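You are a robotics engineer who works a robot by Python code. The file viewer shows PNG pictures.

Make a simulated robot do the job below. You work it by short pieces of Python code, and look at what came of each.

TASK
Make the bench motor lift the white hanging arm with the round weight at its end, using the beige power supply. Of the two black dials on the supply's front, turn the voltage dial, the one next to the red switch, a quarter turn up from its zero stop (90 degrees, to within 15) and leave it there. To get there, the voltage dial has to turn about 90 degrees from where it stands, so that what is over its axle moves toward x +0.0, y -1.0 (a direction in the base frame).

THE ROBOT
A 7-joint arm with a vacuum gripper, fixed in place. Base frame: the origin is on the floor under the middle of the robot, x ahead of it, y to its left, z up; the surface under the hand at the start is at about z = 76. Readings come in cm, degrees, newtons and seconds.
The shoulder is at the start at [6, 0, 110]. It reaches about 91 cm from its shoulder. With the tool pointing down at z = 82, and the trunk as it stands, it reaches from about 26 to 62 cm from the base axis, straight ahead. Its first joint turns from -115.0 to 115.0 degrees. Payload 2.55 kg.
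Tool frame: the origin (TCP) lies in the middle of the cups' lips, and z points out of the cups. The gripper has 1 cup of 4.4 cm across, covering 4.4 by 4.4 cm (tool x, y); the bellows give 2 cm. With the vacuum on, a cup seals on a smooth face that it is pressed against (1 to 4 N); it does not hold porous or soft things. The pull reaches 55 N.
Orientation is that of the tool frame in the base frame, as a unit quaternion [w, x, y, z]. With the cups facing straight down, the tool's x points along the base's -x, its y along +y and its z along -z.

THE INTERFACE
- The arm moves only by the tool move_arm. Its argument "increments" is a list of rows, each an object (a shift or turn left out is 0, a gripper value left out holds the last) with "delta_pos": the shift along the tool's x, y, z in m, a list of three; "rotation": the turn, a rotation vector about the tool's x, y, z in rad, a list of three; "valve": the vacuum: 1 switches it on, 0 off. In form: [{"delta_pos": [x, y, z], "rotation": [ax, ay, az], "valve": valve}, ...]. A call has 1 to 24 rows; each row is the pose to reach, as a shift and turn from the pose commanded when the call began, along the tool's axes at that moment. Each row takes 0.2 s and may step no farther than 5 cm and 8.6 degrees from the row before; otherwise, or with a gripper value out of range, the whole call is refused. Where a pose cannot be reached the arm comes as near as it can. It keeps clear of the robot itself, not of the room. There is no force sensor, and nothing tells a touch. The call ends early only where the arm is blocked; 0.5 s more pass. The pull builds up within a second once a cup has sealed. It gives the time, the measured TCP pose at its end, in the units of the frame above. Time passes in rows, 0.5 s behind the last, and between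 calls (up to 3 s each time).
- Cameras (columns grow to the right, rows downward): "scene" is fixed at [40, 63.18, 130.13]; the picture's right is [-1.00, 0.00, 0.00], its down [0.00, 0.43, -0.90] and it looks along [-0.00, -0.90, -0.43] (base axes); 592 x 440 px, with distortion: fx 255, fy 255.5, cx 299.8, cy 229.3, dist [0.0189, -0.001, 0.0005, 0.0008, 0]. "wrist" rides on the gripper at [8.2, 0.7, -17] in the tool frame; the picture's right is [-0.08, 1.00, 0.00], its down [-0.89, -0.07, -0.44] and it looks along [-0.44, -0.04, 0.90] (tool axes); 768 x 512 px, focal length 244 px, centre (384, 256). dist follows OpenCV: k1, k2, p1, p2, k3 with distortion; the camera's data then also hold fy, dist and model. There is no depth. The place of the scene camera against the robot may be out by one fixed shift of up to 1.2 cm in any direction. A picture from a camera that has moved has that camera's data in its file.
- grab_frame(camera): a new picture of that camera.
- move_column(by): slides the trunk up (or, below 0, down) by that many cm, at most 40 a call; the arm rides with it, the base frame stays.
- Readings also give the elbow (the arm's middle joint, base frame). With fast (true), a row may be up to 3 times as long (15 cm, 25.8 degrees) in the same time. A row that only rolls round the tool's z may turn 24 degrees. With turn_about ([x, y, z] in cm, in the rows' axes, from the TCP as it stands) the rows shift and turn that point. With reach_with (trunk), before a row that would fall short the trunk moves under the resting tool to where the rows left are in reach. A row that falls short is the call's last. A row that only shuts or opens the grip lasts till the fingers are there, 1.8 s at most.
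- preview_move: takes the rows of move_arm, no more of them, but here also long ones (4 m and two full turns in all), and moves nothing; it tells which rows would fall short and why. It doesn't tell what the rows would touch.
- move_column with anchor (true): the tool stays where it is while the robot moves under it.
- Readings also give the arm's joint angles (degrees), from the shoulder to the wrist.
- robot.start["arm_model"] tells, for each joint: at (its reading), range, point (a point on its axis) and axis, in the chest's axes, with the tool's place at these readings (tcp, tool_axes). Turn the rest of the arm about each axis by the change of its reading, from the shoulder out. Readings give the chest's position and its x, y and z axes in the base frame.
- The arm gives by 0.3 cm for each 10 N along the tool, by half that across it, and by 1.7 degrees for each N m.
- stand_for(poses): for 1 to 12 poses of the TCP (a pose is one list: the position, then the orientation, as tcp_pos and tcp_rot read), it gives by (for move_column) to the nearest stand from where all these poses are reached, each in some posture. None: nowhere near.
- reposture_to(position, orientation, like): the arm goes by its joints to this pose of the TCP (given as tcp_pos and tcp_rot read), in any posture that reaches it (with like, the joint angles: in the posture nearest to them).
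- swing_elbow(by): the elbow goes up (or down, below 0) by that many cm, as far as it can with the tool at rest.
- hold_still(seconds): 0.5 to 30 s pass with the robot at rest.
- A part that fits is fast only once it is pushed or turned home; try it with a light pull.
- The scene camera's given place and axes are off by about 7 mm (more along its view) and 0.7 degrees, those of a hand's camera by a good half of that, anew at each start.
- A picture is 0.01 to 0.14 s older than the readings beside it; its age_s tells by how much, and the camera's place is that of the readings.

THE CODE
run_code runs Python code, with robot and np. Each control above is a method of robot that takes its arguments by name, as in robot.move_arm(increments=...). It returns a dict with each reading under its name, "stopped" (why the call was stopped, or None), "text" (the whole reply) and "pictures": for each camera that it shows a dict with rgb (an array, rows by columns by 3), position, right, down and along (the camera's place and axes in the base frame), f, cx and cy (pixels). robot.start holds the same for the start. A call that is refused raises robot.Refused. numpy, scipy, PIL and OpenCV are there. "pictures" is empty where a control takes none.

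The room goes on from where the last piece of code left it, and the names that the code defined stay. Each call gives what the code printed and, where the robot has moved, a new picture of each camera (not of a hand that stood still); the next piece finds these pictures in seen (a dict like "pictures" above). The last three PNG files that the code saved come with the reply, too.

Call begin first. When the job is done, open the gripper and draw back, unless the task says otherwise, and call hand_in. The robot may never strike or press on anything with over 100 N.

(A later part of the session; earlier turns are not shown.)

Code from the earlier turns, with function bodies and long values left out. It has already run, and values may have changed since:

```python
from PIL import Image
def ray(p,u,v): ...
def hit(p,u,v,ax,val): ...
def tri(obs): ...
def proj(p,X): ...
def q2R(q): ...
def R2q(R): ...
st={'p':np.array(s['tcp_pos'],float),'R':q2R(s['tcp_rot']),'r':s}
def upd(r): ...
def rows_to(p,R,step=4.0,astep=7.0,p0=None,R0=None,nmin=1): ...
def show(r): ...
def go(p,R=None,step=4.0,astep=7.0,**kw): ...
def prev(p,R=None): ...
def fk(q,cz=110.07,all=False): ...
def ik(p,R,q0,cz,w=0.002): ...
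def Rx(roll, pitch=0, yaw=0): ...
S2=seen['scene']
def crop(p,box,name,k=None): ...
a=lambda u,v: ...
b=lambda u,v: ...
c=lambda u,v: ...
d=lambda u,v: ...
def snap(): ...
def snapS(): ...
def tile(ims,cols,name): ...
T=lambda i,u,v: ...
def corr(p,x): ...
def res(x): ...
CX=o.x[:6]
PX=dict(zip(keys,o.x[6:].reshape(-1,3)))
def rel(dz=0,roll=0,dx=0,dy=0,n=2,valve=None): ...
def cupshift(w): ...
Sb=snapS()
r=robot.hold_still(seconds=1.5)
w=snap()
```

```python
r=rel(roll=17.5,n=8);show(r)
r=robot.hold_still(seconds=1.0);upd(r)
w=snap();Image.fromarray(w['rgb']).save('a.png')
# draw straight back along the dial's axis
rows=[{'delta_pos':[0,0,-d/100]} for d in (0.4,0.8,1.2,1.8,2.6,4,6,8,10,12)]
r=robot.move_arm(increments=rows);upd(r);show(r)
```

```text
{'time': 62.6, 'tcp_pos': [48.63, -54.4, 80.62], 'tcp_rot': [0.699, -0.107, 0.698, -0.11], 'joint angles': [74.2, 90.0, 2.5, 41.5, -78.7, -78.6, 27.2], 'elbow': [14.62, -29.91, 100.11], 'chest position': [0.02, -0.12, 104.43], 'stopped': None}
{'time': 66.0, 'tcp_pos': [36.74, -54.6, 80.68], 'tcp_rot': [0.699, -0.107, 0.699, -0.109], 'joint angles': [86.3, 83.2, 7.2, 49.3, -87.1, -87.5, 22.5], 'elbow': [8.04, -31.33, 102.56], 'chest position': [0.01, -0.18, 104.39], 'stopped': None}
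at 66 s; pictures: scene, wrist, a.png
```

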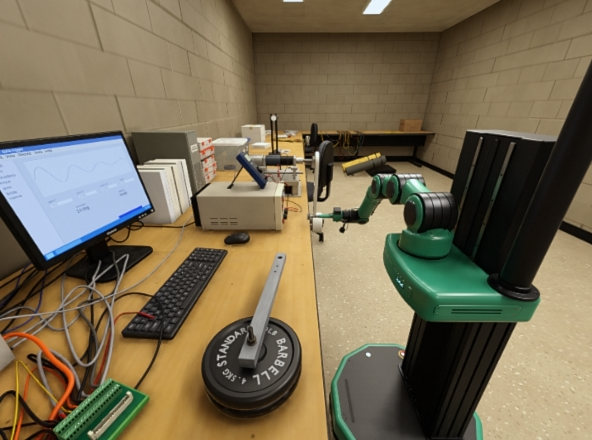

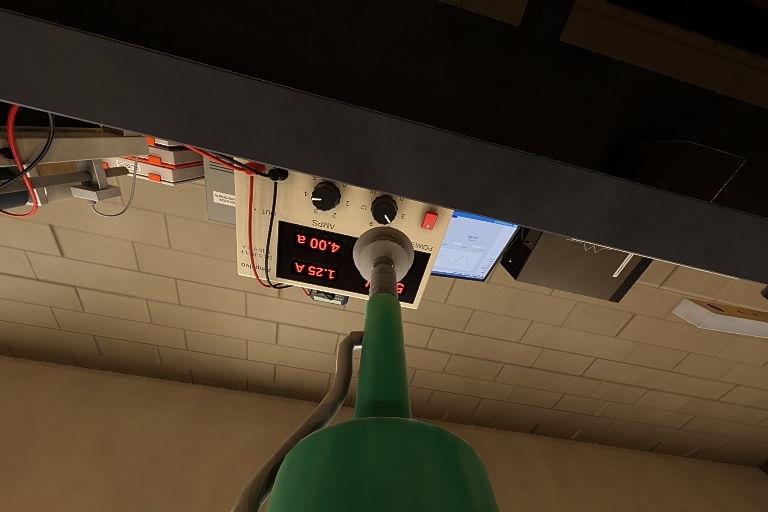

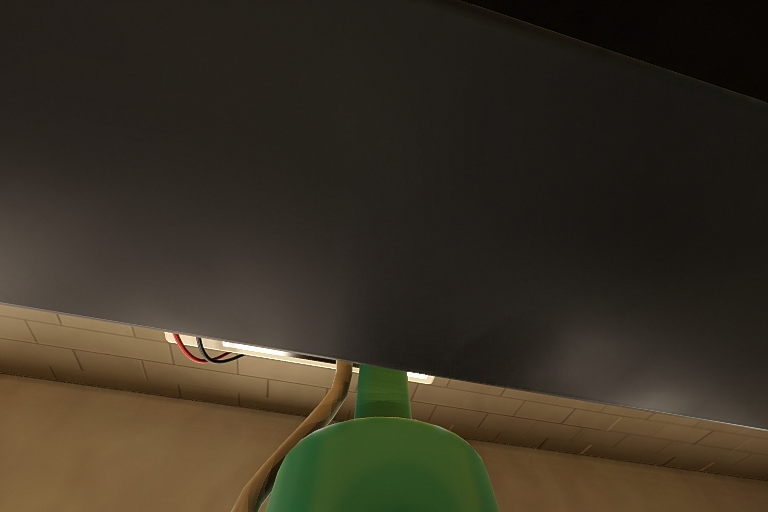

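```python
r=go([36,-54.3,82],Rx(80))
r=go([36,-53,81.5],Rx(0))
r=robot.hold_still(seconds=1);upd(r)
Wf=snap()
crop(Wf,(290,90,520,250),'a.png',5)
prev([35,-46,92],Rx(0,0,-25))
r=go([35,-46,92],Rx(0,0,-25))
r=robot.hold_still(seconds=3);upd(r)
Sf=snapS()
tile([Image.fromarray(p['rgb']).crop((290,140,350,250)).resize((540,990),Image.LANCZOS) for p in (S2,Sf)],2,'b.png')
```

```text
{'time': 68.7, 'tcp_pos': [35.96, -54.28, 82.13], 'tcp_rot': [-0.453, 0.541, -0.455, 0.543], 'joint angles': [87.1, 76.2, 16.8, 46.2, -87.7, -87.9, -59.4], 'elbow': [7.58, -30.65, 103.59], 'chest position': [0.01, -0.18, 104.39], 'stopped': None}
{'time': 71.5, 'tcp_pos': [36.04, -52.75, 81.22], 'tcp_rot': [-0.004, 0.707, 0.002, 0.707], 'joint angles': [87.0, 73.4, 24.0, 43.2, -88.0, -88.4, -140.6], 'elbow': [7.68, -30.22, 103.38], 'chest position': [-0.04, -0.16, 104.7], 'stopped': None}
a.png (290, 90, 520, 250) 5
every row is in reach
{'time': 73.8, 'tcp_pos': [34.99, -45.99, 92.04], 'tcp_rot': [0.154, 0.691, -0.154, 0.689], 'joint angles': [82.9, 21.5, 48.5, 92.2, -59.0, -80.5, -164.9], 'elbow': [8.74, -21.55, 121.34], 'chest position': [-0.07, -0.05, 104.65], 'stopped': None}
at 77 s; pictures: scene, wrist, a.png, b.png
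```

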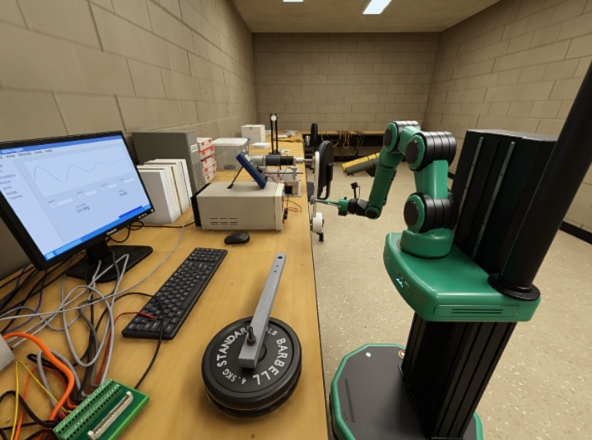

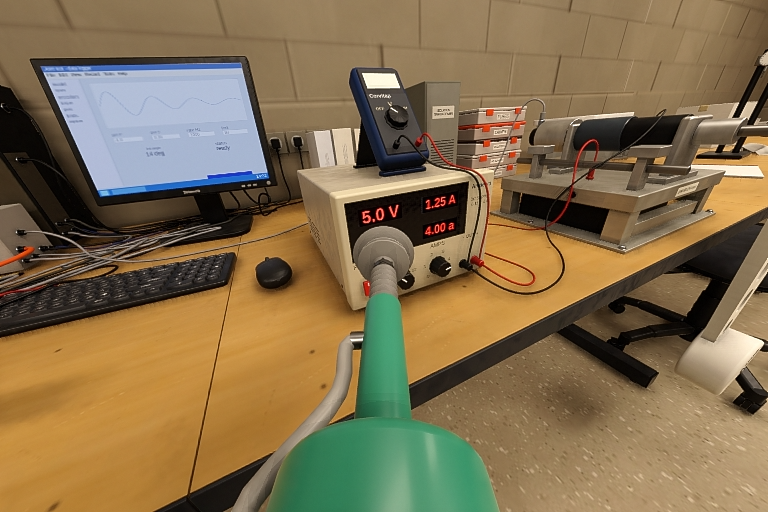

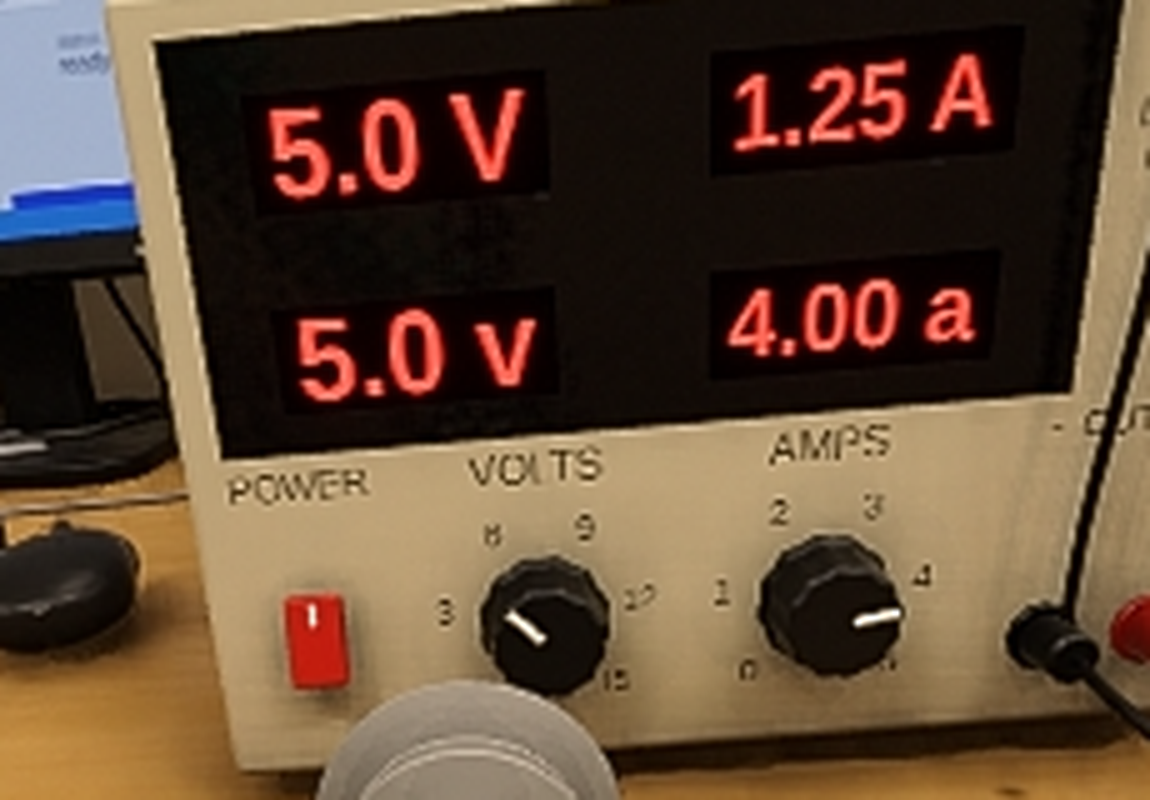

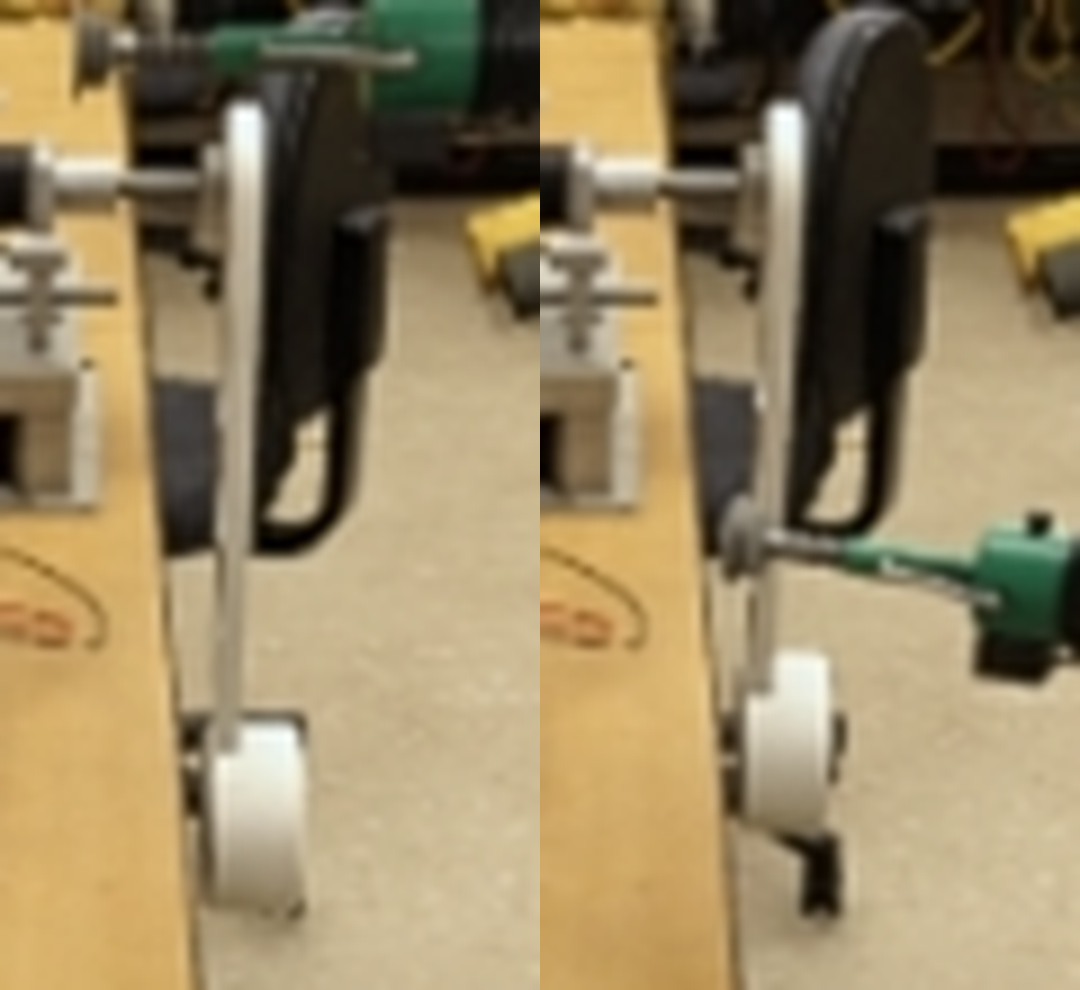

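```python
pf=corr(Wf,CX)
i_=hit(pf,290+543/5,90+641/5,0,46.54);t_=hit(pf,290+507/5,90+613/5,0,46.54)
ang=lambda d:np.degrees(np.arctan2(-d[1],d[2]))
print('start',ang(PX['tip']-PX['in']),'now',ang(t_-i_),i_,t_)
r=robot.hold_still(seconds=5);upd(r);show(r)
crop(snap(),(90,90,510,310),'a.png',3)
```

```text
start -134.24520853840582 now -47.26702921882683 [ 46.54 -54.3   80.62] [ 46.54 -53.53  81.34]
{'time': 81.8, 'tcp_pos': [34.97, -46.0, 92.08], 'tcp_rot': [0.153, 0.691, -0.153, 0.69], 'joint angles': [83.0, 21.5, 48.4, 92.1, -59.3, -80.5, -164.7], 'elbow': [8.52, -21.52, 121.16], 'chest position': [-0.07, -0.03, 104.65], 'stopped': None}
a.png (90, 90, 510, 310) 3
at 82 s; pictures: scene, wrist, a.png
```

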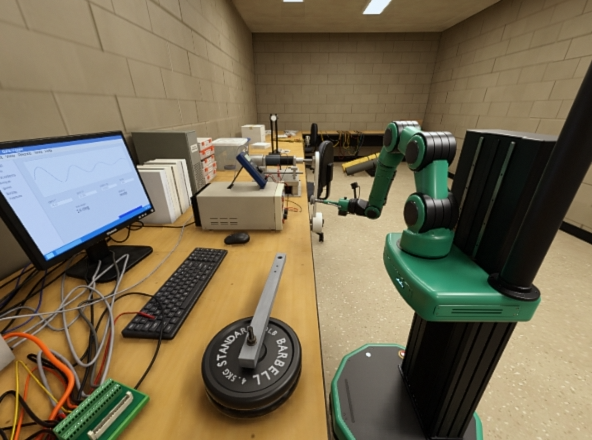

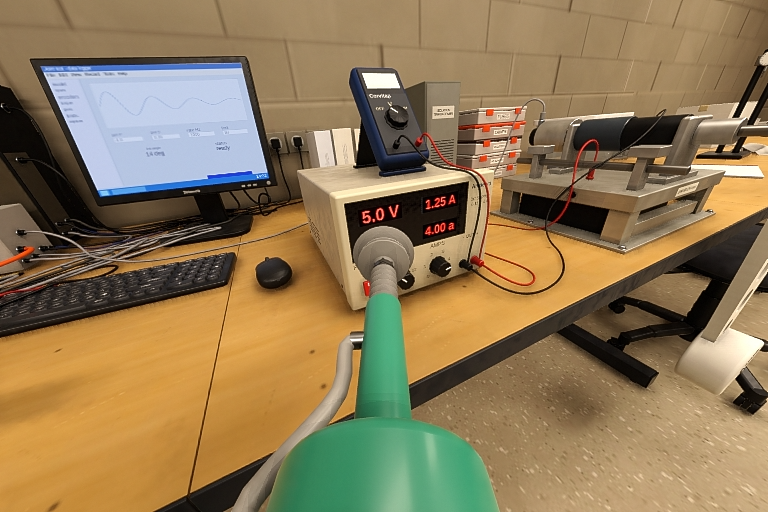

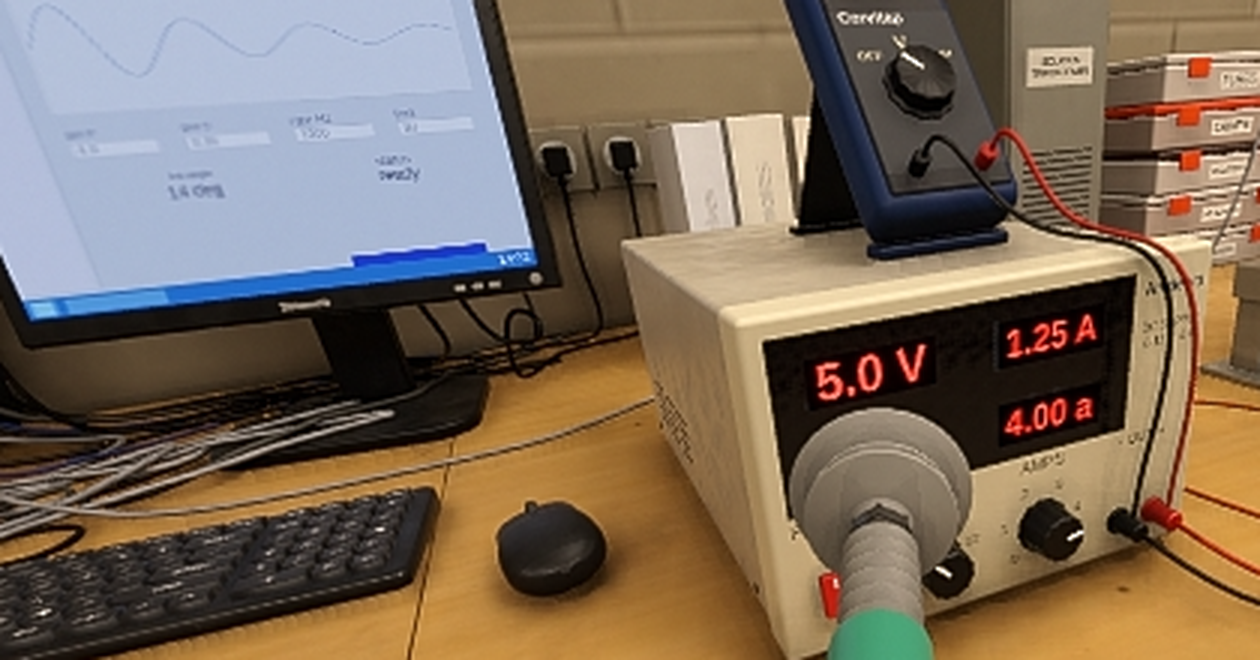

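Request:
hand_in()

```text
Handed in.
```

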